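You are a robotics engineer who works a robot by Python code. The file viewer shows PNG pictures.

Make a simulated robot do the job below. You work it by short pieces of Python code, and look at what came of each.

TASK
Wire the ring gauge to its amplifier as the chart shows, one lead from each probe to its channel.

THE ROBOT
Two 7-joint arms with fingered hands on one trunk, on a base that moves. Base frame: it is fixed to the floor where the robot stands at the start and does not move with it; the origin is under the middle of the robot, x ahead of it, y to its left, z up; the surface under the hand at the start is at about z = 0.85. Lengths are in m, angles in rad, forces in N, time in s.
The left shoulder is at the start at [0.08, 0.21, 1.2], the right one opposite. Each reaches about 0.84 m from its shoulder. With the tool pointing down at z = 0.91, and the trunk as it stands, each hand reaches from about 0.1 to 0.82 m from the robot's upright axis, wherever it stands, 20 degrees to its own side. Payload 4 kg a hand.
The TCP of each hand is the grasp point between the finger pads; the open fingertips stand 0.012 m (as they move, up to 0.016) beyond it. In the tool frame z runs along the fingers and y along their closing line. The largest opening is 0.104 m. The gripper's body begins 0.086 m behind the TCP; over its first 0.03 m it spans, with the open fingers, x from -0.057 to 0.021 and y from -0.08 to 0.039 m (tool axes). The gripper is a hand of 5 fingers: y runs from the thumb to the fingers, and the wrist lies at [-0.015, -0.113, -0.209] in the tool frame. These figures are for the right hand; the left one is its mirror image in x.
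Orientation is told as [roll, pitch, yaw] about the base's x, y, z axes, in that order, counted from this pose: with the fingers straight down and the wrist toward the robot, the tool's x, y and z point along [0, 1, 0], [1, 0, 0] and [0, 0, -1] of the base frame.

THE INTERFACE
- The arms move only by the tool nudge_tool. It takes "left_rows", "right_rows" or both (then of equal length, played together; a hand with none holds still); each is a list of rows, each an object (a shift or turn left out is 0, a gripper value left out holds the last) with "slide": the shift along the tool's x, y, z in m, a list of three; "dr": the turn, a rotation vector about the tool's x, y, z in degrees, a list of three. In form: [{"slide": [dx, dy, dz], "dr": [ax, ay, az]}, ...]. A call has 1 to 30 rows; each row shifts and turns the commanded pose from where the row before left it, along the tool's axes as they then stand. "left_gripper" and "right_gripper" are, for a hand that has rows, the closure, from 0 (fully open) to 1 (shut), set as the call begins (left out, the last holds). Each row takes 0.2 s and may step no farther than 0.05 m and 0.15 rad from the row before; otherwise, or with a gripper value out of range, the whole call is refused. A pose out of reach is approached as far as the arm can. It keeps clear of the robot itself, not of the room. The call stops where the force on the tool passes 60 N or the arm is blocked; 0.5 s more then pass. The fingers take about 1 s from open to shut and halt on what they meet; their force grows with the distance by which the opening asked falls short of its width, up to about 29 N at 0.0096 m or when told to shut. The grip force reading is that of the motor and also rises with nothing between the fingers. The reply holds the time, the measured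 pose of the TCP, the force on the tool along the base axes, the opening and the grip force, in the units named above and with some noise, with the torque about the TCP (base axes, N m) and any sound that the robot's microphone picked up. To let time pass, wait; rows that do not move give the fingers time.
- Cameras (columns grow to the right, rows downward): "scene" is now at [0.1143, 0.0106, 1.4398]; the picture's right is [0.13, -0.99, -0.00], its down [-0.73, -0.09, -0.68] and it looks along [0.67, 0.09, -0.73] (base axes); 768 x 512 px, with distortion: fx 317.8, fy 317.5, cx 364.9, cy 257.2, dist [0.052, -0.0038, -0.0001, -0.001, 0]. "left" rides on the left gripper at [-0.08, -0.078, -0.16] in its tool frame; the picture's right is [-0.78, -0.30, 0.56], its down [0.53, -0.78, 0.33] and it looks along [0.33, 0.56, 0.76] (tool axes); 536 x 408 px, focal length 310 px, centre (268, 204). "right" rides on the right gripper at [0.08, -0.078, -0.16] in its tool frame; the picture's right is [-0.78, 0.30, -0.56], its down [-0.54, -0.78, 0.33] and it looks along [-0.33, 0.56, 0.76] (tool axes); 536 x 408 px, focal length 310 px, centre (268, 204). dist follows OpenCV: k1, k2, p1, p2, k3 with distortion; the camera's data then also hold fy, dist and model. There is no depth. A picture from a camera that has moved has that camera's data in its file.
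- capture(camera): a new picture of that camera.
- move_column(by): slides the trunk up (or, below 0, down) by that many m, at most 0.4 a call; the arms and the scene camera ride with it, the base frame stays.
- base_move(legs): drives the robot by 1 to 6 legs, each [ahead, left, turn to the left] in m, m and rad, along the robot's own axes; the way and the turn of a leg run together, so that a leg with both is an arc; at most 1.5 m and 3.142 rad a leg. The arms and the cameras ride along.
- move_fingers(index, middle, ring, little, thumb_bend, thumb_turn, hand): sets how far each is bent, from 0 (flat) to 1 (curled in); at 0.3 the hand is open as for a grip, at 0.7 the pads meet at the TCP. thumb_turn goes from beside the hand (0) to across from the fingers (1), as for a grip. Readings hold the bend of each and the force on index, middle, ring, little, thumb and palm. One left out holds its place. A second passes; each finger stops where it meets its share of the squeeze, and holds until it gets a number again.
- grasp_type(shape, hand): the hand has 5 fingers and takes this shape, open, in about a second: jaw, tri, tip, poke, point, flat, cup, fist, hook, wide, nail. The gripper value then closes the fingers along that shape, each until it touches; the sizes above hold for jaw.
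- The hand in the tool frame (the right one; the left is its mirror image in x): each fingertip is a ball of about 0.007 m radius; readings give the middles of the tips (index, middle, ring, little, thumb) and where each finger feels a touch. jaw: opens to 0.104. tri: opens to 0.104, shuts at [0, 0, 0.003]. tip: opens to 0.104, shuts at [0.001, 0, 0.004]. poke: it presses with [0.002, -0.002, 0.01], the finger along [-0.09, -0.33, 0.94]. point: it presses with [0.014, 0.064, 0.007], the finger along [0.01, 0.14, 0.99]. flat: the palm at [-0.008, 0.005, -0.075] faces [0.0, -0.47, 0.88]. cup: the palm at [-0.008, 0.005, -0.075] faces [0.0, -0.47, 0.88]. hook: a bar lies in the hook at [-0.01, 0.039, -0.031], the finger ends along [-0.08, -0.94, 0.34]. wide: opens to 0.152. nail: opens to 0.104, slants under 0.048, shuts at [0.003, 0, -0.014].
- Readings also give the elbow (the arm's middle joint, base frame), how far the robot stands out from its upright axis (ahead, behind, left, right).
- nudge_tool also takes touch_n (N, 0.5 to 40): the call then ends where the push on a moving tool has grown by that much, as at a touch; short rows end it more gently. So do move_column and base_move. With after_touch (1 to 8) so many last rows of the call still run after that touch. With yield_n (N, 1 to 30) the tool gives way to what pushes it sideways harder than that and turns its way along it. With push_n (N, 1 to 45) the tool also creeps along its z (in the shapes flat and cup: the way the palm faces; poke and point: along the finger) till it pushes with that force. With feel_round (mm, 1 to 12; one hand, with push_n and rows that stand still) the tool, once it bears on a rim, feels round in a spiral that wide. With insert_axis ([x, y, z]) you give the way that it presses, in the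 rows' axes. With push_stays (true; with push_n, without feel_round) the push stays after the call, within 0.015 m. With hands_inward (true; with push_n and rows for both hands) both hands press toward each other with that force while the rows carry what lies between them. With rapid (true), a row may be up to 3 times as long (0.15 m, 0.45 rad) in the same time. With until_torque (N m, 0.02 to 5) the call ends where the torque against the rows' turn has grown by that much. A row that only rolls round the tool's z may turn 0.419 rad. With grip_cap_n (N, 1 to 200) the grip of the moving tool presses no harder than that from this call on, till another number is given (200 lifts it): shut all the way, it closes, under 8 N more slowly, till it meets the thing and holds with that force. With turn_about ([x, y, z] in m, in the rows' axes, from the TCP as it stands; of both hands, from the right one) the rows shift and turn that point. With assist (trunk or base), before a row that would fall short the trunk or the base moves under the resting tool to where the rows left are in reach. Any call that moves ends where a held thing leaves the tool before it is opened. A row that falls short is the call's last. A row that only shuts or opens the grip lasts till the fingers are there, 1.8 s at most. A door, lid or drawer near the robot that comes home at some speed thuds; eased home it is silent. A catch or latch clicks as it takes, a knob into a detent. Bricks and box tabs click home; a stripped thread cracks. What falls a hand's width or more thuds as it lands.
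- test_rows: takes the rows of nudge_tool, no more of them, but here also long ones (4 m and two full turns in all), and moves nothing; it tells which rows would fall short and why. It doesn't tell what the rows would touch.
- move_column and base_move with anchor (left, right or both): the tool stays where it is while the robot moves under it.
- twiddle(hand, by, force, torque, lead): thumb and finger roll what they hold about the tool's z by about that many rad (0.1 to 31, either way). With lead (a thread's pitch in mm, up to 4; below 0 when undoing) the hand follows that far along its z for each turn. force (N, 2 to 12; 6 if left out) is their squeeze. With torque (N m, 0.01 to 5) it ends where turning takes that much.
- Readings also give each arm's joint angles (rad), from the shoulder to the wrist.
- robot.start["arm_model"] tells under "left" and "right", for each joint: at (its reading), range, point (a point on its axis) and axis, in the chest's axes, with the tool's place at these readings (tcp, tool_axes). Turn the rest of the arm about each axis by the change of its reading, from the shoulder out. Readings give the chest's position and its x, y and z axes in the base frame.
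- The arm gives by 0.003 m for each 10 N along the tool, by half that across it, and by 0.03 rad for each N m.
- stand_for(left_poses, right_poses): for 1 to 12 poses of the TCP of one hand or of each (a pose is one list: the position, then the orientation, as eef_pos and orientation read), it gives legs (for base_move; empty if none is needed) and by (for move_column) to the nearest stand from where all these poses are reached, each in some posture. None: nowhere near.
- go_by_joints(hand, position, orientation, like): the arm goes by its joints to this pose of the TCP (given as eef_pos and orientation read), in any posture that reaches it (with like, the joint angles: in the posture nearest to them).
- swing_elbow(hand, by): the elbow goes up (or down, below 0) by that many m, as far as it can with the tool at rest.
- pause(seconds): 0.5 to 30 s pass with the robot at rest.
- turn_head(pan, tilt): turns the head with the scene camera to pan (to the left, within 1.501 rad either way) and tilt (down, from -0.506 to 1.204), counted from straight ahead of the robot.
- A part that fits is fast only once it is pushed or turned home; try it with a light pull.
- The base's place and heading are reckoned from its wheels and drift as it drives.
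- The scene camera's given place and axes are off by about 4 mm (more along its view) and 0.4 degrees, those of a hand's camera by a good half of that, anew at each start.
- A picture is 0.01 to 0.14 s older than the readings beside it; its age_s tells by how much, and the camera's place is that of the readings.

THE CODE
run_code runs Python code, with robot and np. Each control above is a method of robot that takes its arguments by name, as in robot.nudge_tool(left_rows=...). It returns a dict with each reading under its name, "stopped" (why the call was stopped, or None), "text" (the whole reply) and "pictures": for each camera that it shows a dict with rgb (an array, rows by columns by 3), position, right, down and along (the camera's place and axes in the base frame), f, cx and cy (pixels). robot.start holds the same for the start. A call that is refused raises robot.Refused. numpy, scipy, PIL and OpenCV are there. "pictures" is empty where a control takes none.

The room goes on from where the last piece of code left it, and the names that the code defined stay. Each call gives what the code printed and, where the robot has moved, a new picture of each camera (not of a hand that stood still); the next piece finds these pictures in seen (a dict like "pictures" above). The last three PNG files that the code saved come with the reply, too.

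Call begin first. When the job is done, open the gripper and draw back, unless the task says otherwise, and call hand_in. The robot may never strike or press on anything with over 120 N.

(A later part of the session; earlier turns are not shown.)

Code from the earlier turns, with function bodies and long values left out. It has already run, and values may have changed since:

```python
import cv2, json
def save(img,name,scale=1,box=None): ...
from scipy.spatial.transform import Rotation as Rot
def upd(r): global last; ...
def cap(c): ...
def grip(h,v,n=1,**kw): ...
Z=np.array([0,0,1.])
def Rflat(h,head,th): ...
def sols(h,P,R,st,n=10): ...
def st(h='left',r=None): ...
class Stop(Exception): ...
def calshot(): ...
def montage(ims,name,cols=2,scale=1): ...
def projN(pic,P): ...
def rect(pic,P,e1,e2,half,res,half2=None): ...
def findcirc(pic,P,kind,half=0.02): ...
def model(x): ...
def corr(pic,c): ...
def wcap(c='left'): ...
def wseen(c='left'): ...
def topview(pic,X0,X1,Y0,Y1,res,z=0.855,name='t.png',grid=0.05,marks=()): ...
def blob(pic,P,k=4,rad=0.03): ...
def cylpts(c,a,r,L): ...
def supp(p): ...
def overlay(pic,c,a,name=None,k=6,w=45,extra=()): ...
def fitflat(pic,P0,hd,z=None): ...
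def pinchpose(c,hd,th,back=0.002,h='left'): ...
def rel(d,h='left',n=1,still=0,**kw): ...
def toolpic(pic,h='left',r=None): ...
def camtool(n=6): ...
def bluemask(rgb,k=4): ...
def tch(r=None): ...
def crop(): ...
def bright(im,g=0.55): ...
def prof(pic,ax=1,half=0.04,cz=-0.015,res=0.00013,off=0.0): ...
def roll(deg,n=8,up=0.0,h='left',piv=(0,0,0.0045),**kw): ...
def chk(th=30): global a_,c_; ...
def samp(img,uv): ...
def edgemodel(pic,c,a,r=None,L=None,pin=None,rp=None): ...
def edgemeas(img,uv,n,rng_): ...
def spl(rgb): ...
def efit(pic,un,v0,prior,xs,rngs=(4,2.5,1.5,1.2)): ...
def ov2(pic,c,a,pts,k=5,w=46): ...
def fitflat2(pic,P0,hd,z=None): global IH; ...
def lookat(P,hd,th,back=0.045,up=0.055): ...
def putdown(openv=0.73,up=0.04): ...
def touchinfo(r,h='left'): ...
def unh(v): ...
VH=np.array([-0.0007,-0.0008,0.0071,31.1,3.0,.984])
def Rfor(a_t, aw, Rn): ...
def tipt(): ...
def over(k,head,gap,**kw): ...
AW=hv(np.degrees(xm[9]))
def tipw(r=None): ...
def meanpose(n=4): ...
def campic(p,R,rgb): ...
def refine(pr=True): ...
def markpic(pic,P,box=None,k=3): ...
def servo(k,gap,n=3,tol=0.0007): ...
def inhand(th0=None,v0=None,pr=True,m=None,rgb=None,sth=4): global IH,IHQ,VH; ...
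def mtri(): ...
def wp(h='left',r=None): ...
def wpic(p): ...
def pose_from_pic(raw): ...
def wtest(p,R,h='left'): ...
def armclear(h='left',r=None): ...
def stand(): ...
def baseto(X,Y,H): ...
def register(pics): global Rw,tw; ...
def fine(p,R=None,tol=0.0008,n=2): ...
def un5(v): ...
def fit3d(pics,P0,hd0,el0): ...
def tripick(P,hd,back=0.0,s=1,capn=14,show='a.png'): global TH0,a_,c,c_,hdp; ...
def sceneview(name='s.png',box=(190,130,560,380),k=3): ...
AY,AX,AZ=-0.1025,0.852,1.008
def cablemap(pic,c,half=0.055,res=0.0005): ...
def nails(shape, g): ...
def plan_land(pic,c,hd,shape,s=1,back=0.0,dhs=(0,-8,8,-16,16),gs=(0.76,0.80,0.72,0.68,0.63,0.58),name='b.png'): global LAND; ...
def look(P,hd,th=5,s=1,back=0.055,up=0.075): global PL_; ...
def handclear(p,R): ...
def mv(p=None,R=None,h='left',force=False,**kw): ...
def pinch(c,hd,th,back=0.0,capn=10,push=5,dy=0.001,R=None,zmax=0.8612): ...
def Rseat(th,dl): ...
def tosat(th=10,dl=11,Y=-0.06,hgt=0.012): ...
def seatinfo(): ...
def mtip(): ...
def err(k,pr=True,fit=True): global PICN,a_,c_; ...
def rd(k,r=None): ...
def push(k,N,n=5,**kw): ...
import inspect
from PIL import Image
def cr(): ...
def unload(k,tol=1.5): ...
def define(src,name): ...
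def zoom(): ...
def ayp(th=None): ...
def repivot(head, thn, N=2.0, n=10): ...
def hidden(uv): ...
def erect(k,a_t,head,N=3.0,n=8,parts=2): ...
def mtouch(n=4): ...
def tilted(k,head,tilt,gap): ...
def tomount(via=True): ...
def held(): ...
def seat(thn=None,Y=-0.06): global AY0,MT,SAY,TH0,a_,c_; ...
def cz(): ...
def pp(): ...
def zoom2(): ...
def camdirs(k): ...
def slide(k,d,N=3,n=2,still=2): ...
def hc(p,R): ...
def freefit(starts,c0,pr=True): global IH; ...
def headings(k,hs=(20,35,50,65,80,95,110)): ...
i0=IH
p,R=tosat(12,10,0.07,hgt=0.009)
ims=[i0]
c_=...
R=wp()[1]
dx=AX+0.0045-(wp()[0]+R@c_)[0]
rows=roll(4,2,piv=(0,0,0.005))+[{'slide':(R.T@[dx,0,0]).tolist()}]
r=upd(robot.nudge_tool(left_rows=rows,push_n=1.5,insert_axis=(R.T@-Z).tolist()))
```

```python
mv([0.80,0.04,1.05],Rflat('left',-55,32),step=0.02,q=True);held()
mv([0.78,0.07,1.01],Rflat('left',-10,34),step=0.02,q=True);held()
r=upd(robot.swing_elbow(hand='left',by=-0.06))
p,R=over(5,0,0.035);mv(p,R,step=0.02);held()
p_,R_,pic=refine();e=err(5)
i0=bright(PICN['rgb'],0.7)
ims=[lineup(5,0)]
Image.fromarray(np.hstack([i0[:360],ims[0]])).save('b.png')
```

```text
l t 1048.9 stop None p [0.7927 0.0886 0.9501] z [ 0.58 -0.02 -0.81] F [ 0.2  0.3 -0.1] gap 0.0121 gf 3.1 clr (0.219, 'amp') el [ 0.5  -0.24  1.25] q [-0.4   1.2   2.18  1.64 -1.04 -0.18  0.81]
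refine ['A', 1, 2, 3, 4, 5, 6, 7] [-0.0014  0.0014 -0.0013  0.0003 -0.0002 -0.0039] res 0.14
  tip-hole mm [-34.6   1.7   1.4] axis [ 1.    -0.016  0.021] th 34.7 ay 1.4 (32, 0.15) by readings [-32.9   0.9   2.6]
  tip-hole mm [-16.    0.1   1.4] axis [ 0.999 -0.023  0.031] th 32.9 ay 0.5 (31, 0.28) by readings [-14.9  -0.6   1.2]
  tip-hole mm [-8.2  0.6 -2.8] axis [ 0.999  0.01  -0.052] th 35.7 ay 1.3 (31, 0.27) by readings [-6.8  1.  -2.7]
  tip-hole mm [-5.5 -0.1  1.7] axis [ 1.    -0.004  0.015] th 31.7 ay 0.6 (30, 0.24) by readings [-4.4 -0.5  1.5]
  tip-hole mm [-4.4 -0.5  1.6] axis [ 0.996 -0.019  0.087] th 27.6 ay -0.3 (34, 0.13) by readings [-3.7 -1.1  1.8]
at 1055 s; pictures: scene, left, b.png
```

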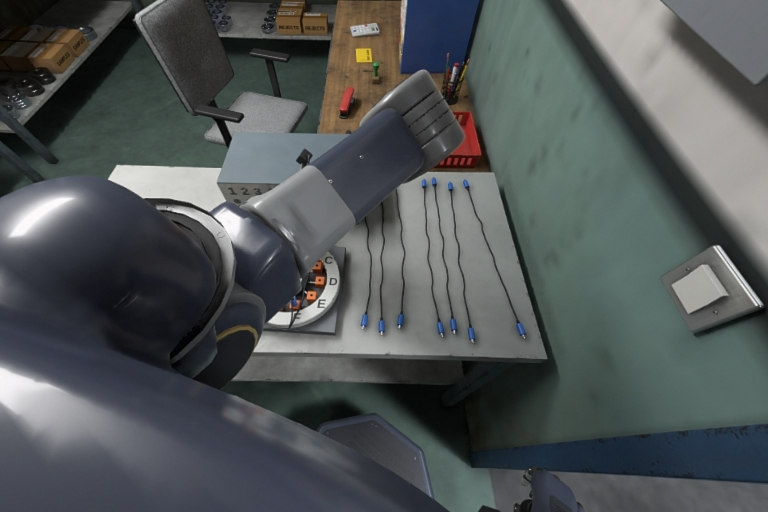

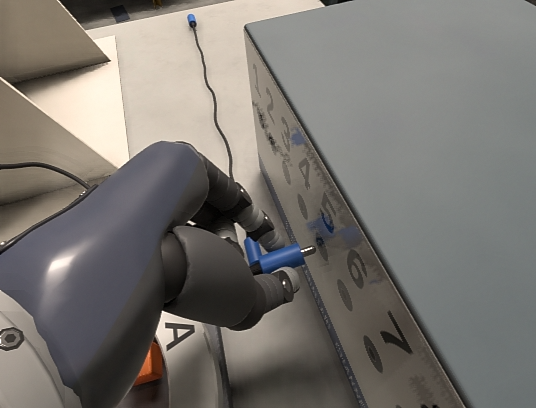

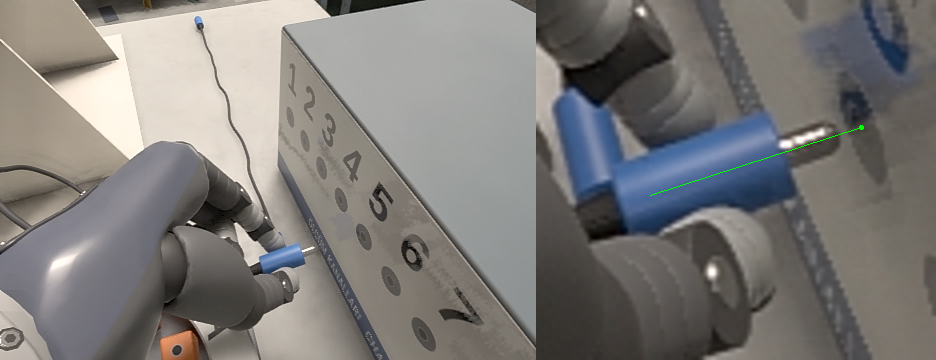

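```python
define('''
def errn(k,n=3):
    E=[];T=[]
    for i in range(n): E.append(err(k,pr=False));T.append(VH[3:5].copy())
    e=np.median(E,0);print('  e',np.round(e*1000,1),'th,ay',np.round(T,1).tolist(),IHQ,'axis',np.round(wp()[1]@a_,2));return e
''','errn')
TH0=32;AY0=1.3;SAY=0.5
e=errn(5)+AW*0.004
if np.linalg.norm(e[1:])>0.0006: rel(-e*[0,1,1],n=1,still=2);e=errn(5)
ims=[zoomk(5)]
o,v,u=enter(5,ims)
Image.fromarray(np.hstack(ims)).save('b.png')
```

```text
e [-4.3  0.7 -0.9] th,ay [[30.4, 1.0], [30.7, 1.1], [30.8, 1.1]] (31, 0.21) axis [1.   0.01 0.03]
  e [-4.3  0.4  0.1] th,ay [[30.4, 1.1], [30.8, 1.1], [30.6, 1.1]] (32, 0.19) axis [1.   0.01 0.03]
  rd [ 3.1 -0.8  0.1] F [-1.6  0.8 -0.3] ff 4.3 3.2 tips [-0.0015, 0.0121, 0.0044] [-0.0002, -0.0127, 0.0032]  []
  middle: view 0.8 across -0.6 depth 1.2 mm; lean across 1.6, th 31.2 (33, 0.17)
at 1059 s; pictures: scene, left, b.png
```

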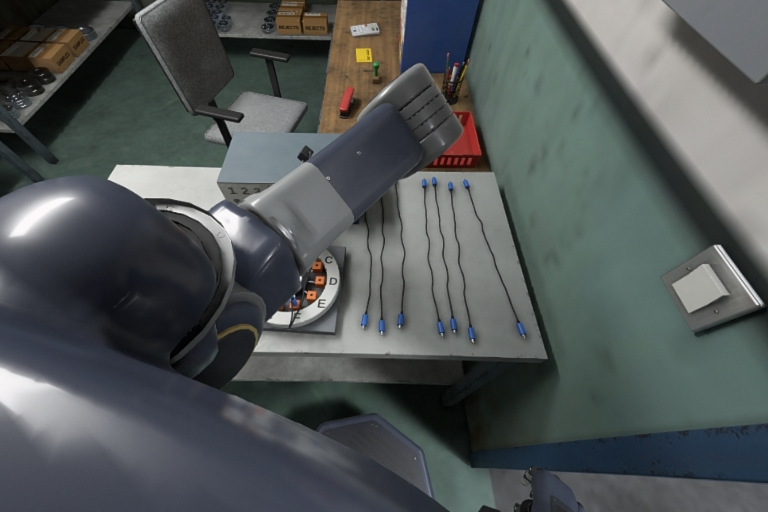

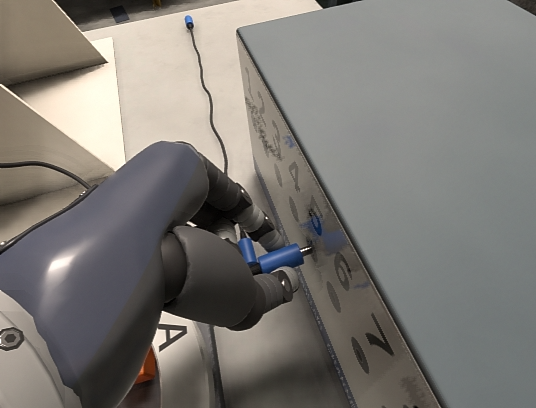

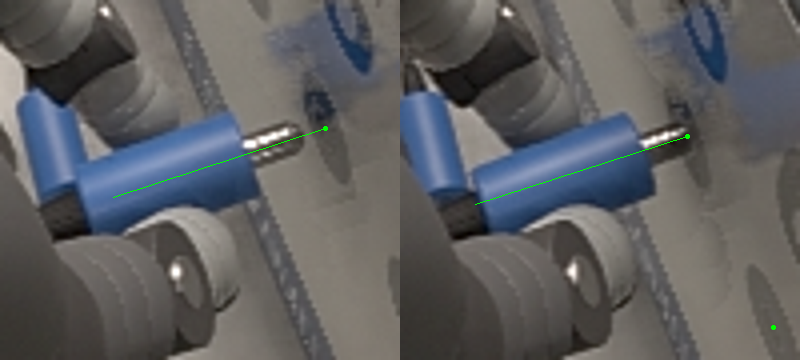

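```python
define(inspect.getsource(sink).replace("o[2]>0.0046","o[2]>0.003").replace("n=4)","n=3)"),'sink')
ims=[];o=sink(5,ims)
if o[2]>0.0025: print(home(5,ims))
Image.fromarray(np.hstack(ims)).save('b.png')
```

```text
rd [ 4.  -1.   0.7] F [-2.7  0.8 -0.1] ff 8.2 7.3 tips [-0.0014, 0.012, 0.0035] [0.0008, -0.0121, 0.0019]  []
  middle: view 1.0 across 0.3 depth 3.5 mm; lean across 0.4, th 33.0 (34, 0.11)
  rd [10.5 -2.2  1.9] F [-5.6  1.7  0.8] ff 13.3 12.5 tips [-0.0021, 0.0103, 0.0043] [-0.0009, -0.0107, 0.0038]  []
  rd [11.4 -1.1  3.8] F [-8.8 -0.2  2.9] ff 18.1 19.1 tips [-0.0021, 0.0099, 0.0035] [-0.0006, -0.0115, 0.002]  []
  rd [13.3 -0.9  3. ] F [-12.6  -0.6   4.2] ff 20.5 20.7 tips [-0.0016, 0.0101, 0.0039] [-0.0008, -0.0104, 0.0023]  []
  rd [16.9 -0.7  2.8] F [-14.2  -0.6   4.9] ff 21.6 23.6 tips [-0.0016, 0.0101, 0.0039] [-0.0008, -0.0104, 0.0023]  [('heard', 'snap')]
     ['heard: snap']
True
at 1067 s; pictures: scene, left, b.png
```

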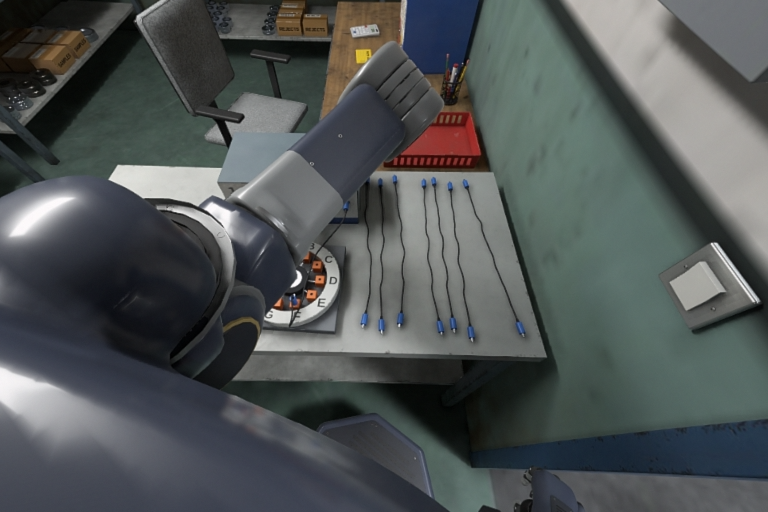

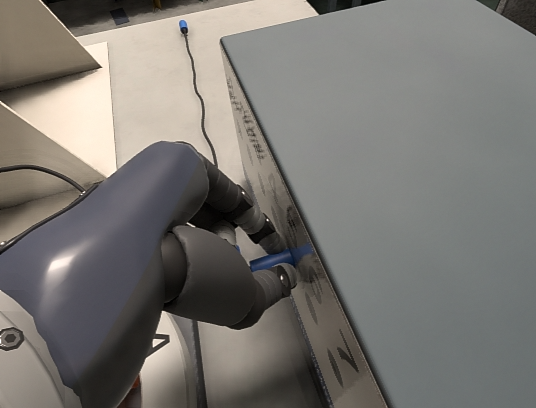

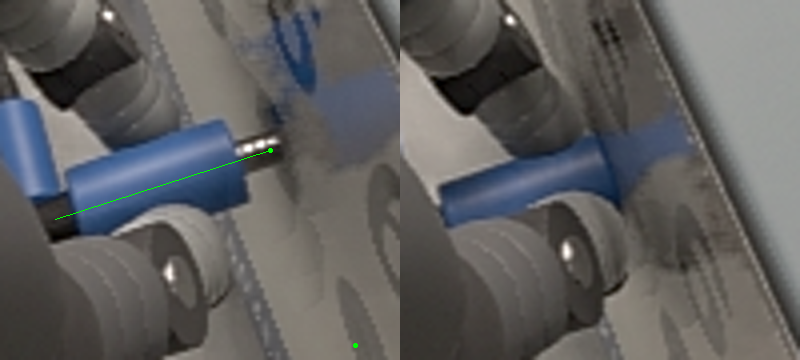

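```python
letgo(5)
mv([0.74,0.08,1.05],Rflat('left',-40,20),q=True);st()
r=upd(robot.swing_elbow(hand='left',by=-0.15));st()
MODE='p'
p_,R_,pic=refine();PL_=pic
topview(pic,0.52,0.92,-0.1,0.42,0.0007,name='t.png')
```

```text
rd [13.5  0.6  4.4] F [-0.8  1.8  5.5] ff 21.9 19.6 tips [-0.0016, 0.0101, 0.0039] [-0.003, -0.0102, 0.0019]  []
  t 1075.6 gap 0.0245 ff [0.1, 0.1, 0.0, 0.0, 0.0, 0.1] touch [] tips [0.0006, 0.0191, 0.0037] [-0.001, -0.0189, 0.0032] F [ 0.2 -0.1  0.6]
l t 1078.7 stop None p [0.7413 0.0811 1.0503] z [ 0.26 -0.22 -0.94] F [ 0.  -0.3  0.2] gap 0.0245 gf 0.1 clr (0.217, 'chart') el [ 0.5  -0.23  1.23] q [-0.4   1.16  1.81  2.09 -0.58 -1.05 -0.29]
l t 1080.2 stop None p [0.7396 0.0826 1.0498] z [ 0.26 -0.22 -0.94] F [-0.7 -0.4  0.4] gap 0.0245 gf 0.0 clr (0.216, 'chart') el [ 0.41 -0.12  1.08] q [-0.45  0.48  1.44  2.09 -0.41 -1.38  0.34]
refine ['A', 'B', 'J', 1, 2, 3, 4, 6, 7, 8, 9] [ 0.0002  0.001  -0.0016  0.0017  0.0001  0.0004] res 0.16
at 1080 s; pictures: scene, left, t.png
```

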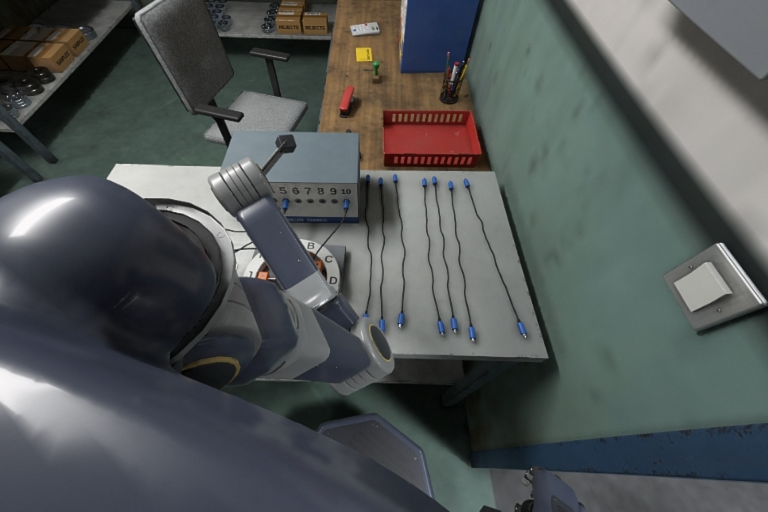

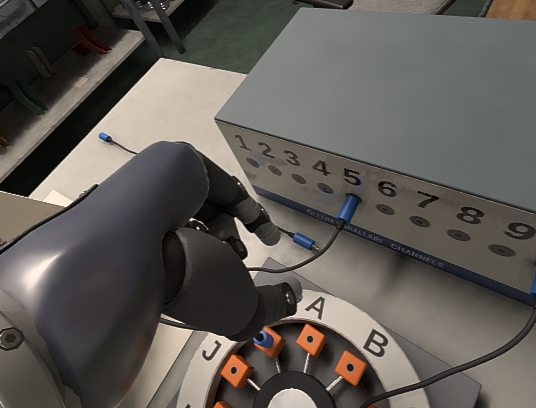

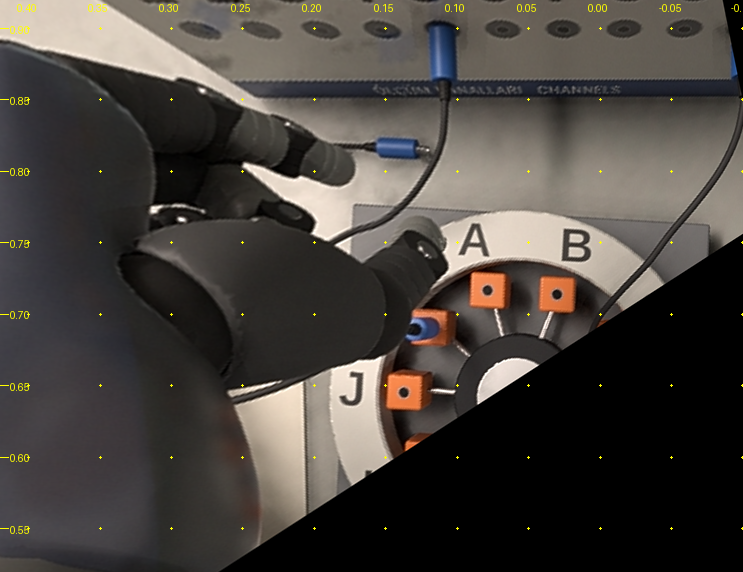

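```python
c3,h3=fitflat2(pic,[0.816,0.142],-93)
for h in (-58,-52,-46,-40):
    for th in (12,16,20):
        p,R=pinchpose(c3,h,th,back=0.0);print(h,th,[o for o in handclear(p,R) if o[1]!='table'][:4])
```

```text
flat [0.8158 0.1406 0.8568] hd -92.4 (43, 0.11)
-58 12 [(-0.0031, 'amp', 'iPIP'), (0.004, 'plate', 'tIP'), (0.0216, 'ring', 'tMP'), (0.0319, 'chart', 'wrist')]
-58 16 [(-0.0017, 'amp', 'iPIP'), (0.0032, 'plate', 'tIP'), (0.0196, 'chart', 'wrist'), (0.0212, 'ring', 'tMP')]
-58 20 [(-0.0002, 'amp', 'iPIP'), (0.0023, 'plate', 'tIP'), (0.0078, 'chart', 'wrist'), (0.0209, 'ring', 'tMP')]
-52 12 [(-0.0008, 'amp', 'iPIP'), (0.0055, 'plate', 'tIP'), (0.0209, 'ring', 'tMP'), (0.036, 'plug5', 'tCMC')]
-52 16 [(0.0009, 'amp', 'iPIP'), (0.0046, 'plate', 'tIP'), (0.0201, 'ring', 'tMP'), (0.0319, 'chart', 'wrist')]
-52 20 [(0.0026, 'amp', 'iPIP'), (0.0036, 'plate', 'tIP'), (0.0193, 'ring', 'tMP'), (0.0199, 'chart', 'wrist')]
-46 12 [(0.0019, 'amp', 'iPIP'), (0.0073, 'plate', 'tIP'), (0.0207, 'ring', 'tMP'), (0.0324, 'plug5', 'tCMC')]
-46 16 [(0.0038, 'amp', 'iPIP'), (0.0063, 'plate', 'tIP'), (0.0194, 'ring', 'tMP'), (0.0385, 'plug5', 'tCMC')]
-46 20 [(0.0052, 'plate', 'tIP'), (0.0057, 'amp', 'iPIP'), (0.0182, 'ring', 'tMP'), (0.0334, 'chart', 'wrist')]
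-40 12 [(0.0048, 'amp', 'iPIP'), (0.0095, 'plate', 'tIP'), (0.0211, 'ring', 'tMP'), (0.0287, 'plug5', 'tCMC')]
-40 16 [(0.0069, 'amp', 'iPIP'), (0.0083, 'plate', 'tIP'), (0.0194, 'ring', 'tMP'), (0.0348, 'plug5', 'tCMC')]
-40 20 [(0.0072, 'plate', 'tIP'), (0.009, 'amp', 'iPIP'), (0.0177, 'ring', 'tMP'), (0.034, 'plugK', 'heel')]
at 1080 s; pictures: none, as the robot has not moved
```

```python
grip('left',0.76,n=1)
p,R=pinchpose(c3+[-0.001,0,0],-49,16,back=0.0)
mv([0.795,0.14,0.97],R,q=True);mv(p+[-0.004,0,0.05],R,q=True,step=0.015);
r=mv(p+[0,0,0.014],R,step=0.008,touch_n=4);fine(p+[0,0,0.014],R)
i0=cz();c3,h3=fitflat2(wcap(),c3,h3)
r=rel([0,0,-.018],n=8,touch_n=2.5);touchinfo(r)
Image.fromarray(np.hstack([i0,cz()])).save('b.png')
```

```text
l t 1085.5 stop None p [0.8141 0.1419 0.8727] z [ 0.18 -0.21 -0.96] F [-0.3 -0.3  0.3] gap 0.0254 gf 0.0 clr (0.094, 'chart') el [ 0.45 -0.07  1.07] q [ 0.01  0.42  1.3   1.39 -0.16 -0.86  0.04]
flat [0.815  0.1406 0.8568] hd -92.8 (44, 0.2)
  pp [0.8158 0.1423 0.8599] F [-0.3 -0.   0. ] ff [0.0, 0.0, 0.0, 0.0, 0.0, 0.0] touch [] stopped in row 7 (left hand): the force on the tool changed by as much as was asked; the c
at 1088 s; pictures: scene, left, b.png
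```

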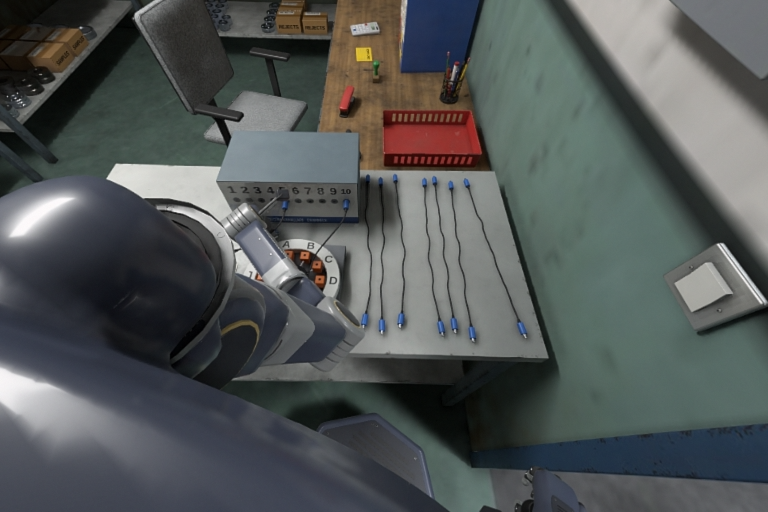

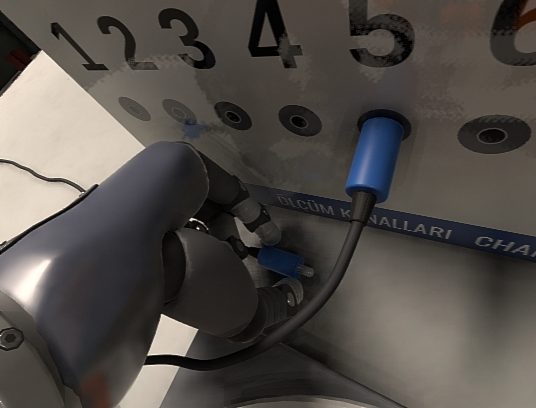

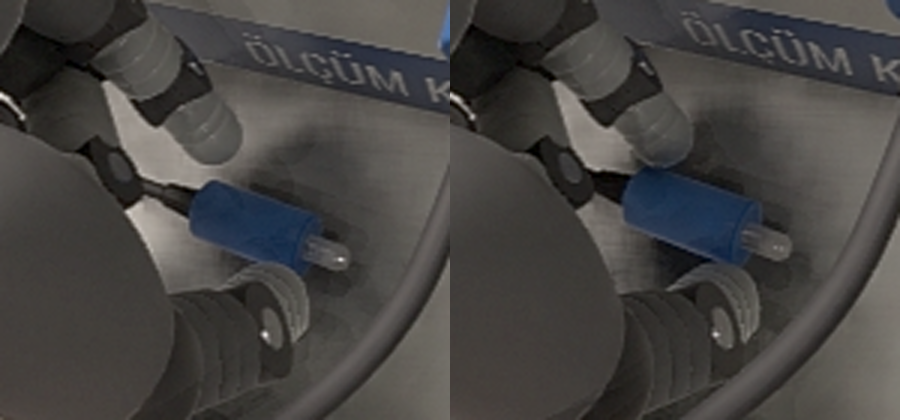

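```python
ax=(wp()[1].T@-Z).tolist()
r=grip('left',1.0,n=3,grip_cap_n=3);touchinfo(r);i0=cz()
r=upd(robot.nudge_tool(left_rows=[{}]*5,push_n=5,insert_axis=ax));touchinfo(r)
r=grip('left',1.0,n=2,grip_cap_n=6,push_n=5,insert_axis=ax);touchinfo(r)
Image.fromarray(np.hstack([i0,cz()])).save('b.png')
```

```text
pp [0.8155 0.1422 0.8603] F [ 0.1 -0.1  0.1] ff [2.0, 0.0, 0.0, 0.0, 2.0, 0.1] touch [(0, [0.0008, 0.0052, 0.0036]), (4, [-0.0027, -0.0098, 0.0042])] 
  pp [0.8154 0.1422 0.8597] F [-0.6  0.3  3.4] ff [2.9, 0.1, 0.0, 0.0, 5.6, 0.0] touch [(0, [0.0004, 0.0061, 0.0035]), (4, [0.0005, -0.0116, 0.0066])] 
  pp [0.8157 0.1422 0.8596] F [-1.   0.4  4.3] ff [5.6, 0.0, 0.0, 0.1, 8.3, 0.0] touch [(0, [0.0003, 0.0055, 0.0035]), (4, [-0.0015, -0.0108, 0.0058])]
at 1092 s; pictures: scene, left, b.png
```

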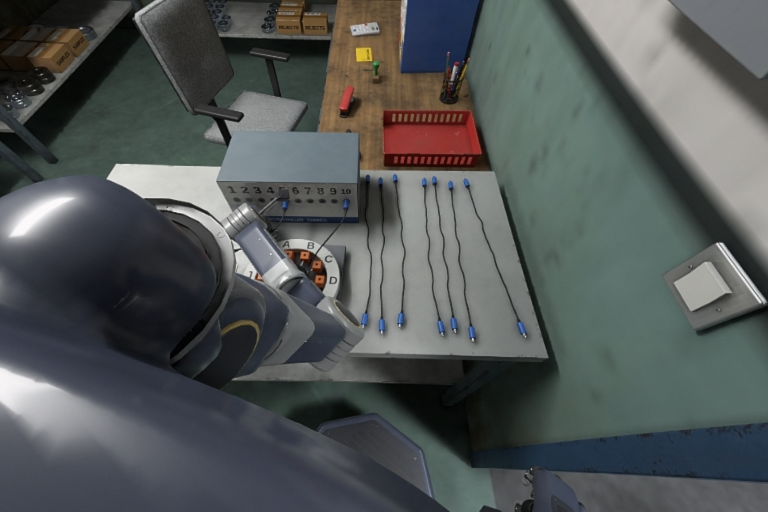

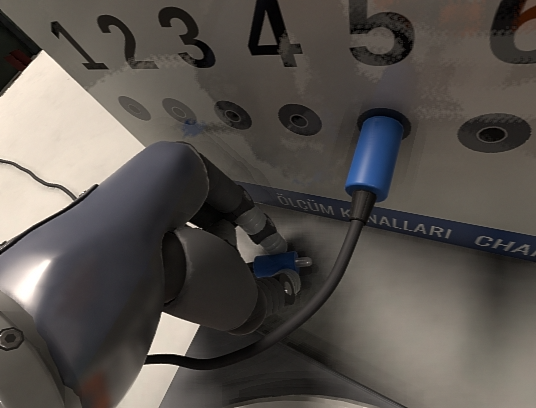

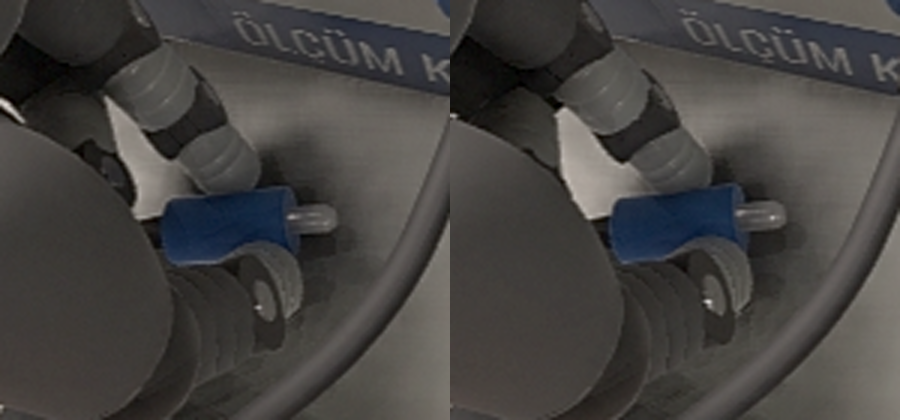

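```python
grip('left',0.77,n=2);rel([0,0,.006],n=2,still=1)
c3,h3=fitflat2(wcap(),[0.815,0.141],-68);i0=IH
for h in (h3,h3+8,h3+15): print(h,[o for o in handclear(*pinchpose(c3,h,14,back=0.002)) if o[1]!='table'][:3])
save(i0,'b.png')
```

```text
flat [0.8126 0.1415 0.8568] hd -75.1 (41, 0.25)
-75.10313509216218 [(-0.004, 'amp', 'iPIP'), (-0.0025, 'chart', 'wrist'), (-0.001, 'plate', 'tIP')]
-67.10313509216218 [(-0.0016, 'amp', 'iPIP'), (-0.0007, 'plate', 'tIP'), (0.0057, 'chart', 'wrist')]
-60.10313509216218 [(0.0001, 'plate', 'tIP'), (0.001, 'amp', 'iPIP'), (0.0175, 'chart', 'wrist')]
at 1095 s; pictures: scene, left, b.png
```

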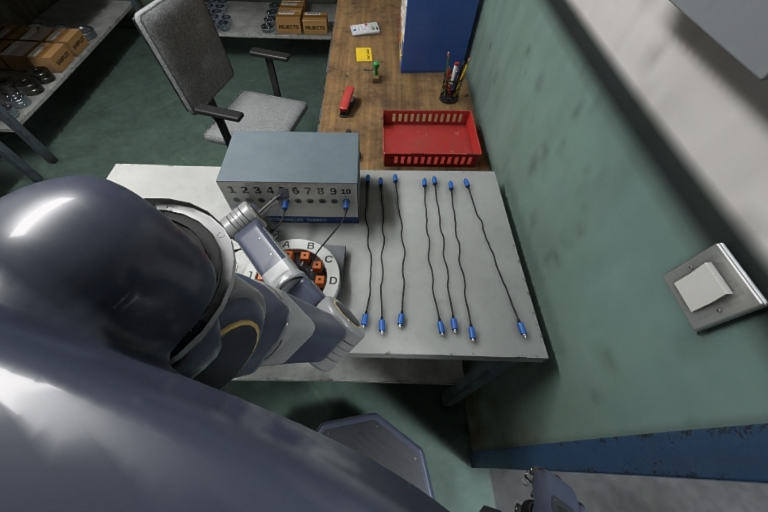

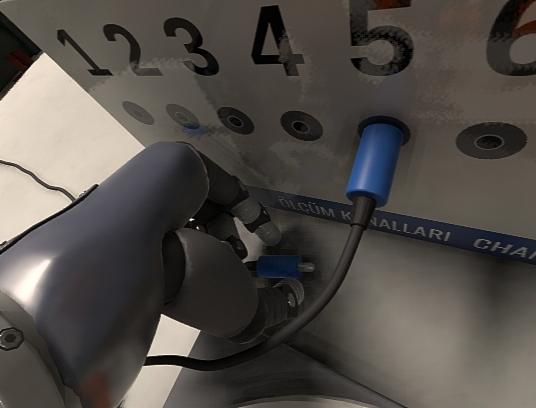

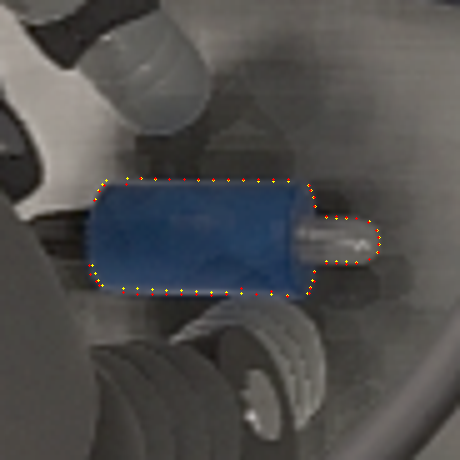

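```python
grip('left',0.80,n=1)
p,R=pinchpose(c3,-62,11,back=0.002);p=p+R[:,1]*0.001
print([o for o in handclear(p,R) if o[1]!='table'][:3])
MINC=0.07
mv(p+[0,0,0.008],R,astep=0.06,force=True);fine(p+[0,0,0.008],R)
r=rel([0,0,-.012],n=6,touch_n=2.5);touchinfo(r)
ax=(wp()[1].T@-Z).tolist()
r=upd(robot.nudge_tool(left_rows=[{}]*3,push_n=4,insert_axis=ax));touchinfo(r)
r=grip('left',1.0,n=3,grip_cap_n=8,push_n=5,insert_axis=ax);touchinfo(r)
r=rel([0,0,.014],n=4,still=1);touchinfo(r);held()
TH0=11;AY0=-3;SAY=4
MT=mtouch(2).mean(0)
c_,a_=inhand(9,np.r_[MT+[-0.001,0,0.002],9,0,1],m=MT+[0,0,0.0015]);save(IH,'b.png')
```

```text
[(-0.0016, 'amp', 'iPIP'), (0.001, 'plate', 'tIP'), (0.0213, 'ring', 'tMP')]
l t 1097.4 stop None p [0.8119 0.1449 0.8684] z [ 0.09 -0.17 -0.98] F [ 0.   0.1 -0.1] gap 0.0234 gf 0.0 clr (0.079, 'chart') el [ 0.45 -0.06  1.07] q [ 0.14  0.42  1.19  1.35 -0.05 -0.92 -0.26]
  pp [0.8125 0.1431 0.8586] F [-0.5  1.2 -0.4] ff [0.0, 0.0, 0.0, 0.0, 0.1, 0.0] touch [] stopped in row 5 (left hand): the force on the tool changed by as much as was asked; the c
  pp [0.811  0.143  0.8593] F [-0.3 -0.1  3.9] ff [0.1, 0.0, 0.0, 0.0, 5.2, 0.0] touch [(4, [0.0062, -0.0188, 0.0123])] 
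  pp [0.8112 0.1426 0.8592] F [-1.4 -0.9  4.7] ff [7.3, 0.1, 0.0, 0.0, 9.6, 0.0] touch [(0, [0.0002, 0.0083, 0.0051]), (4, [0.0003, -0.008, 0.0056])] 
  pp [0.8133 0.1419 0.8715] F [ 1.1  0.9 -0.4] ff [3.9, 0.0, 0.0, 0.0, 4.2, 0.0] touch [(0, [0.0003, 0.0073, 0.0052]), (4, [-0.0007, -0.0058, 0.0046])] 
inhand c [-0.0009  0.0006  0.0069] th 15.2 ay -0.5 k 0.999 ahead 0.0004 lat [ 0.0003 -0.0004  0.0011] (17, 0.26) tip [-0.0223  0.0004  0.0127]
at 1104 s; pictures: scene, left, b.png
```

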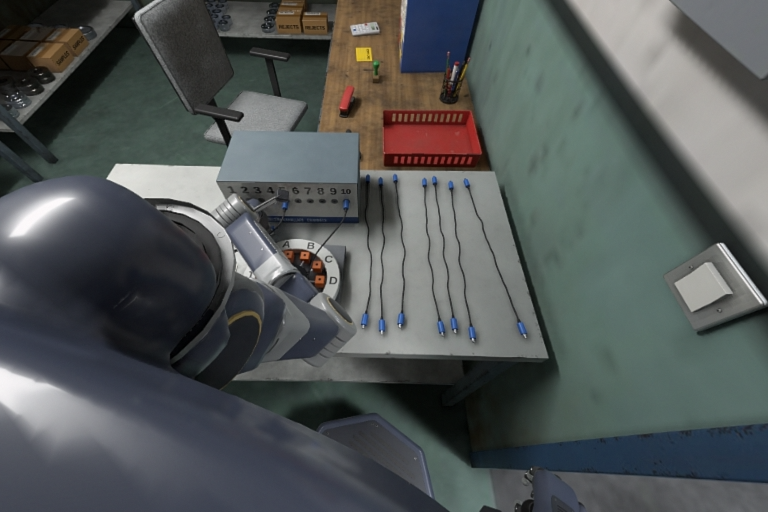

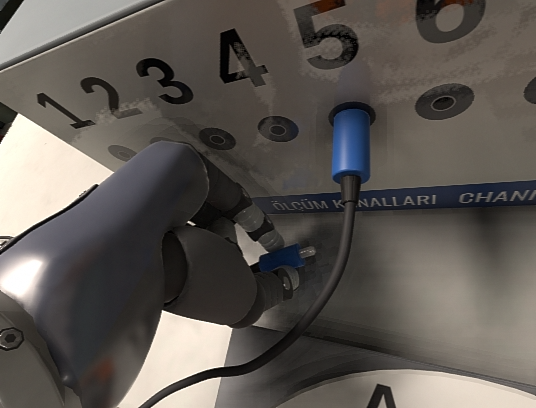

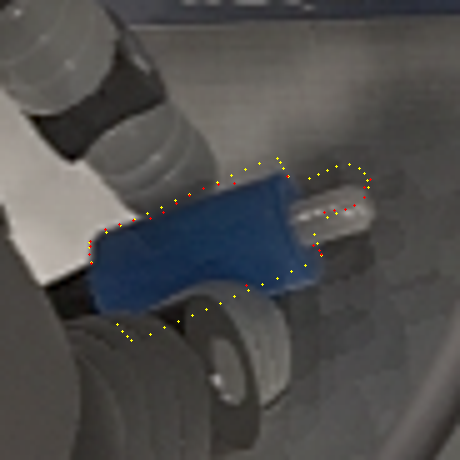

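```python
define('''
def seatedge(thn=40,Y=0.0):
    global c_,a_,TH0,MT,AY0,SAY
    ims=[];AY0=VH[4];SAY=4
    c_,a_=inhand(max(VH[3],0.1),VH,m=c_);ims.append(IH);th=float(np.clip(VH[3]+6,8,20))
    p,R=tosat(th,10,Y,hgt=0.022);mv(p,R,step=0.02,q=True)
    p,R=tosat(th,10,Y,hgt=0.009);mv(p,R,q=True);fine(p,R);held()
    r=rel([0,0,-.014],n=10,touch_n=1.2,grip_cap_n=3);touchinfo(r)
    n=int(np.ceil((thn-th)/10.5));d=(thn-th)/n
    for i in range(n):
        R=wp()[1];Rm=R@Rot.from_rotvec([0,-np.radians(d/2),0]).as_matrix()
        r=upd(robot.nudge_tool(left_rows=roll(d,4,piv=(0,0,0.005)),push_n=2,insert_axis=(Rm.T@-Z).tolist()));touchinfo(r);held()
        TH0=th+d*(i+1);AY0=VH[4]*0.5;c_,a_=inhand(TH0,VH,m=mtip()+[0,0,0.001],sth=3,pr=(i==n-1))
    ims.append(IH)
    R=wp()[1];cw=wp()[0]+R@c_;dx=AX+0.0045-cw[0];print('  plug at',cw,R@a_)
    if abs(dx)>0.001:
        r=upd(robot.nudge_tool(left_rows=[{'slide':(R.T@[np.clip(dx,-.004,.004),0,0]).tolist()},{}],push_n=1.5,insert_axis=(R.T@-Z).tolist()))
    pressin(thn);ims.append(IH)
    montage(ims,'b.png',3)
''','seatedge')
AY0=-7;c_,a_=inhand(11,np.r_[c_,11,-7,1],m=MT+[0,0,0.0015])
mv([0.808,0.14,0.93],step=0.015,q=True);held()
mv([0.805,0.10,1.0],step=0.015,q=True);held()
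MINC=0.085
mv([0.81,0.03,1.045],Rflat('left',-85,10),step=0.015,q=True);held();tch()
seatedge(40,0.0)
```

```text
inhand c [-0.0012 -0.0009  0.0057] th 7.5 ay -9.8 k 1.001 ahead 0.0007 lat [ 0.0003 -0.0017 -0.0001] (39, 0.2) tip [-0.0229 -0.0047  0.0085]
  t 1109.7 gap 0.0091 ff [3.9, 0.0, 0.0, 0.0, 4.0, 0.0] touch [(0, [-0.0002, 0.0077, 0.0059]), (4, [-0.0004, -0.0057, 0.0046])] tips [-0.0013, 0.013, 0.004] [0.0006, -0.0123, 0.0033] F [-0.1  0.2  0.5]
inhand c [-0.0006 -0.0002  0.0068] th 9.2 ay -7.1 k 0.998 ahead -0.0005 lat [0.0001 0.0006 0.0012] (39, 0.11) tip [-0.0223 -0.003   0.0103]
  pp [0.8557 0.0005 1.0193] F [0.  0.1 1.6] ff [3.3, 0.0, 0.1, 0.1, 3.5, 0.0] touch [(0, [0.0007, 0.0076, 0.0051]), (4, [-0.0013, -0.0075, 0.0045])] stopped in row 8 (left hand): the force on the tool changed by as much as was asked; the c
  pp [0.855  0.002  1.0196] F [-0.3 -0.7  1.6] ff [3.9, 0.1, 0.1, 0.1, 3.4, 0.1] touch [(0, [0.0005, 0.0067, 0.0048]), (4, [-0.0009, -0.0069, 0.0052])] 
  pp [0.855  0.0008 1.0202] F [0.8 0.4 2. ] ff [3.8, 0.0, 0.0, 0.0, 3.4, 0.1] touch [(0, [0.001, 0.0065, 0.0048]), (4, [-0.0016, -0.0067, 0.0055])] 
  pp [0.8549 0.001  1.0187] F [ 0.7 -0.3  1.6] ff [3.6, 0.1, 0.0, 0.0, 3.6, 0.0] touch [(0, [0.0003, 0.0071, 0.0046]), (4, [0.0001, -0.0067, 0.0048])] 
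inhand c [-0.0007 -0.0019  0.0061] th 42.7 ay -0.7 k 1.000 ahead 0.0001 lat [ 0.0003 -0.0016  0.0003] (33, 0.22) tip [-0.0171 -0.0021  0.0211]
  plug at [ 0.8534 -0.0014  1.0168] [-0.0034 -0.999  -0.0437]
  pp [0.8576 0.0014 1.0178] F [-0.5  0.1  3. ] ff [5.3, 0.0, 0.0, 0.1, 5.2, 0.0] touch [(0, [-0.0006, 0.0066, 0.0051]), (4, [-0.0005, -0.0075, 0.0041])] 
  pp [0.8575 0.0015 1.0174] F [-0.4  0.3  5.1] ff [5.8, 0.0, 0.1, 0.0, 5.4, 0.1] touch [(0, [-0.0014, 0.0073, 0.0048]), (4, [-0.0011, -0.0064, 0.0043])] 
  pp [0.8573 0.0016 1.0168] F [-0.2  0.3  6.8] ff [6.1, 0.0, 0.0, 0.0, 5.6, 0.1] touch [(0, [-0.0012, 0.0079, 0.0043]), (4, [-0.0008, -0.0061, 0.0046])] 
  pp [0.8576 0.0015 1.0168] F [-0.6  0.1  6.8] ff [7.7, 0.0, 0.0, 0.1, 5.9, 0.0] touch [(0, [-0.0006, 0.0096, 0.0062]), (4, [-0.0011, -0.0063, 0.0041])] 
  pp [0.8574 0.0016 1.0166] F [-0.7  0.5  8.2] ff [9.5, 0.1, 0.0, 0.1, 5.3, 0.0] touch [(0, [0.0012, 0.0093, 0.0061]), (4, [-0.0006, -0.0061, 0.0046])] 
  t 1126.8 gap 0.0093 ff [6.8, 0.1, 0.1, 0.1, 7.1, 0.0] touch [(0, [-0.001, 0.0066, 0.0043]), (4, [0.0005, -0.0067, 0.0042])] tips [-0.0012, 0.0115, 0.0037] [0.0001, -0.0126, 0.0036] F [-0.3 -0.2 -0.4]
MT [-0.0001 -0.      0.0042] [-0.0005  0.0007  0.0039]
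inhand c [-0.0009 -0.0007  0.0058] th 38.2 ay -0.6 k 1.000 ahead 0.0016 lat [ 0.0005 -0.0007  0.0006] (38, 0.18) tip [-0.0183 -0.001   0.0195]
at 1129 s; pictures: scene, left, b.png
```

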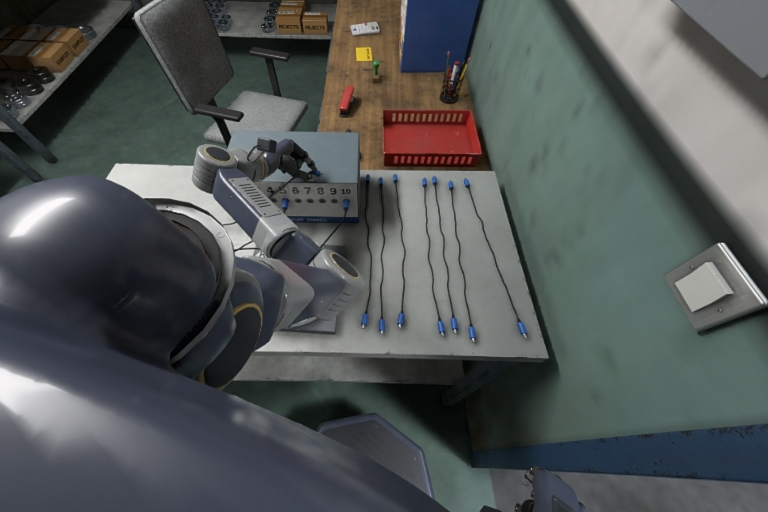

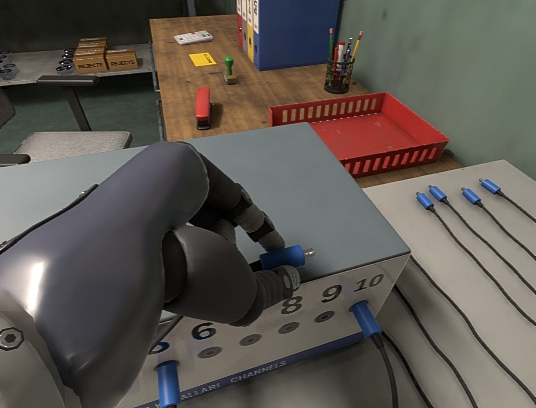

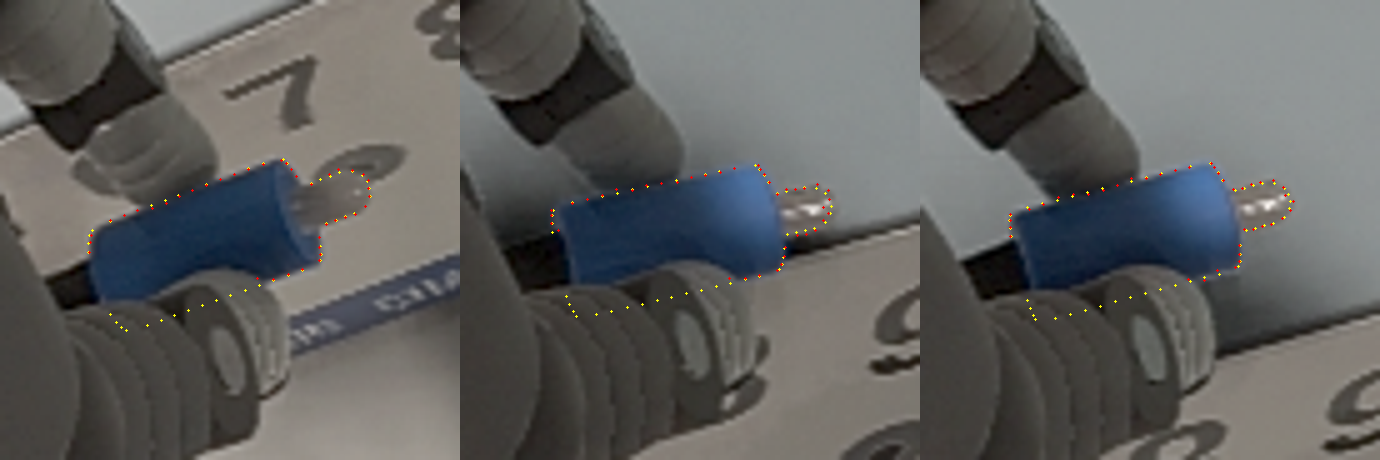

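```python
s_=stand();print(s_)
W=[([0.83,0.03,1.12],Rflat('left',-60,50)),([0.81,0.10,1.22],Rflat('left',-25,70)),([0.80,0.20,1.32],Rflat('left',5,85)),([0.80,0.23,1.39],Rflat('left',10,90)),([0.70,0.21,1.28],Rflat('left',10,85))]
for p,R in W:
    so=sols('left',p,R,s_,8);print(p,handclear(p,R)[0],[(round(float(x[0]),2),np.round(x[1],1),round(float(x[2]),2),x[3]) for x in so[:2]])
st()
```

```text
[ 0.1734 -0.117  -0.5928  1.3462]
[0.83, 0.03, 1.12] (0.1021, 'chart', 'heel2') [(0.65, array([ 0.6,  0.3,  0.3,  1.9,  0.5, -1.3,  0.5]), 0.16, 'chart'), (0.64, array([ 0.9,  0.3,  0.1,  1.9,  0.5, -1.3,  0.6]), 0.16, 'chart')]
[0.81, 0.1, 1.22] (0.1131, 'chart', 'palm2') [(0.4, array([ 0.6,  0.2,  0.3,  2.2,  0.1, -1.1,  1.3]), 0.21, 'table'), (0.4, array([ 1.1,  0.2, -0.3,  2.2,  0.1, -1.1,  1.4]), 0.22, 'table')]
[0.8, 0.2, 1.32] (0.1648, 'chart', 'palm2') [(0.43, array([ 1.1,  0.4, -0.3,  2.1, -0.6, -1.2,  1.9]), 0.22, 'chart'), (0.41, array([ 1.5,  0.5, -0.7,  2.1, -0.5, -1.3,  2.1]), 0.21, 'chart')]
[0.8, 0.23, 1.39] (0.225, 'chart', 'palm2') [(0.49, array([ 0.9,  0.6, -0.1,  2.1, -0.6, -1.2,  1.8]), 0.2, 'chart'), (0.49, array([ 0.4,  0.7,  0.5,  2.1, -0.7, -1.1,  1.6]), 0.24, 'chart')]
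[0.7, 0.21, 1.28] (0.1213, 'chart', 'lPIP') [(0.16, array([ 1.4,  0. , -0.5,  2.4, -0.6, -1. ,  1.9]), 0.24, 'table'), (0.16, array([ 1. ,  0. , -0.1,  2.4, -0.6, -1. ,  1.9]), 0.24, 'table')]
l t 1128.7 stop None p [0.8582 0.0023 1.0354] z [ 0.13 -0.65 -0.75] F [ 0.1  0.7 -0.4] gap 0.0073 gf 6.8 clr (0.099, 'chart') el [ 0.52 -0.06  1.1 ] q [ 0.24  0.66  1.13  1.44  0.43 -1.52 -0.54]
at 1129 s; pictures: none, as the robot has not moved
```

```python
ims=[]
def sv(box=(170,60,400,330),k=2): 
    a=cap('scene')['rgb'][box[1]:box[3],box[0]:box[2]];return cv2.resize(a,None,fx=k,fy=k,interpolation=cv2.INTER_CUBIC)
mv([0.835,0.0,1.07],Rflat('left',-80,45),step=0.015,q=True);held()
for p,R in W[:3]:
    mv(p,R,step=0.012,astep=0.06,chunk=12,q=True);held();tch();ims.append(sv())
st()
Image.fromarray(np.hstack(ims)).save('b.png')
```

```text
t 1131.3 gap 0.007 ff [6.8, 0.0, 0.0, 0.0, 7.0, 0.0] touch [(0, [-0.0005, 0.0068, 0.0048]), (4, [-0.0002, -0.006, 0.0043])] tips [0.0, 0.013, 0.0039] [-0.001, -0.0121, 0.0031] F [-0.1 -0.4  0. ]
  t 1134.1 gap 0.007 ff [6.8, 0.0, 0.0, 0.0, 6.9, 0.0] touch [(0, [0.0004, 0.008, 0.0045]), (4, [-0.0008, -0.0062, 0.003])] tips [0.0, 0.013, 0.0039] [-0.001, -0.0121, 0.0031] F [-0.5  0.8 -0.4]
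  t 1137.0 gap 0.007 ff [6.9, 0.1, 0.0, 0.1, 6.8, 0.1] touch [(0, [0.0001, 0.0074, 0.005]), (4, [0.0001, -0.0062, 0.0038])] tips [0.0, 0.013, 0.0039] [-0.001, -0.0121, 0.0031] F [-0.9 -0.6 -0.5]
l t 1137.0 stop None p [0.8001 0.1972 1.3205] z [ 0.99  0.09 -0.09] F [-0.9 -0.6 -0.5] gap 0.007 gf 7.4 clr (0.265, 'chart') el [ 0.52 -0.2   1.22] q [-0.26  1.15  1.45  2.16 -0.33 -0.63  0.64]
at 1137 s; pictures: scene, left, b.png
```

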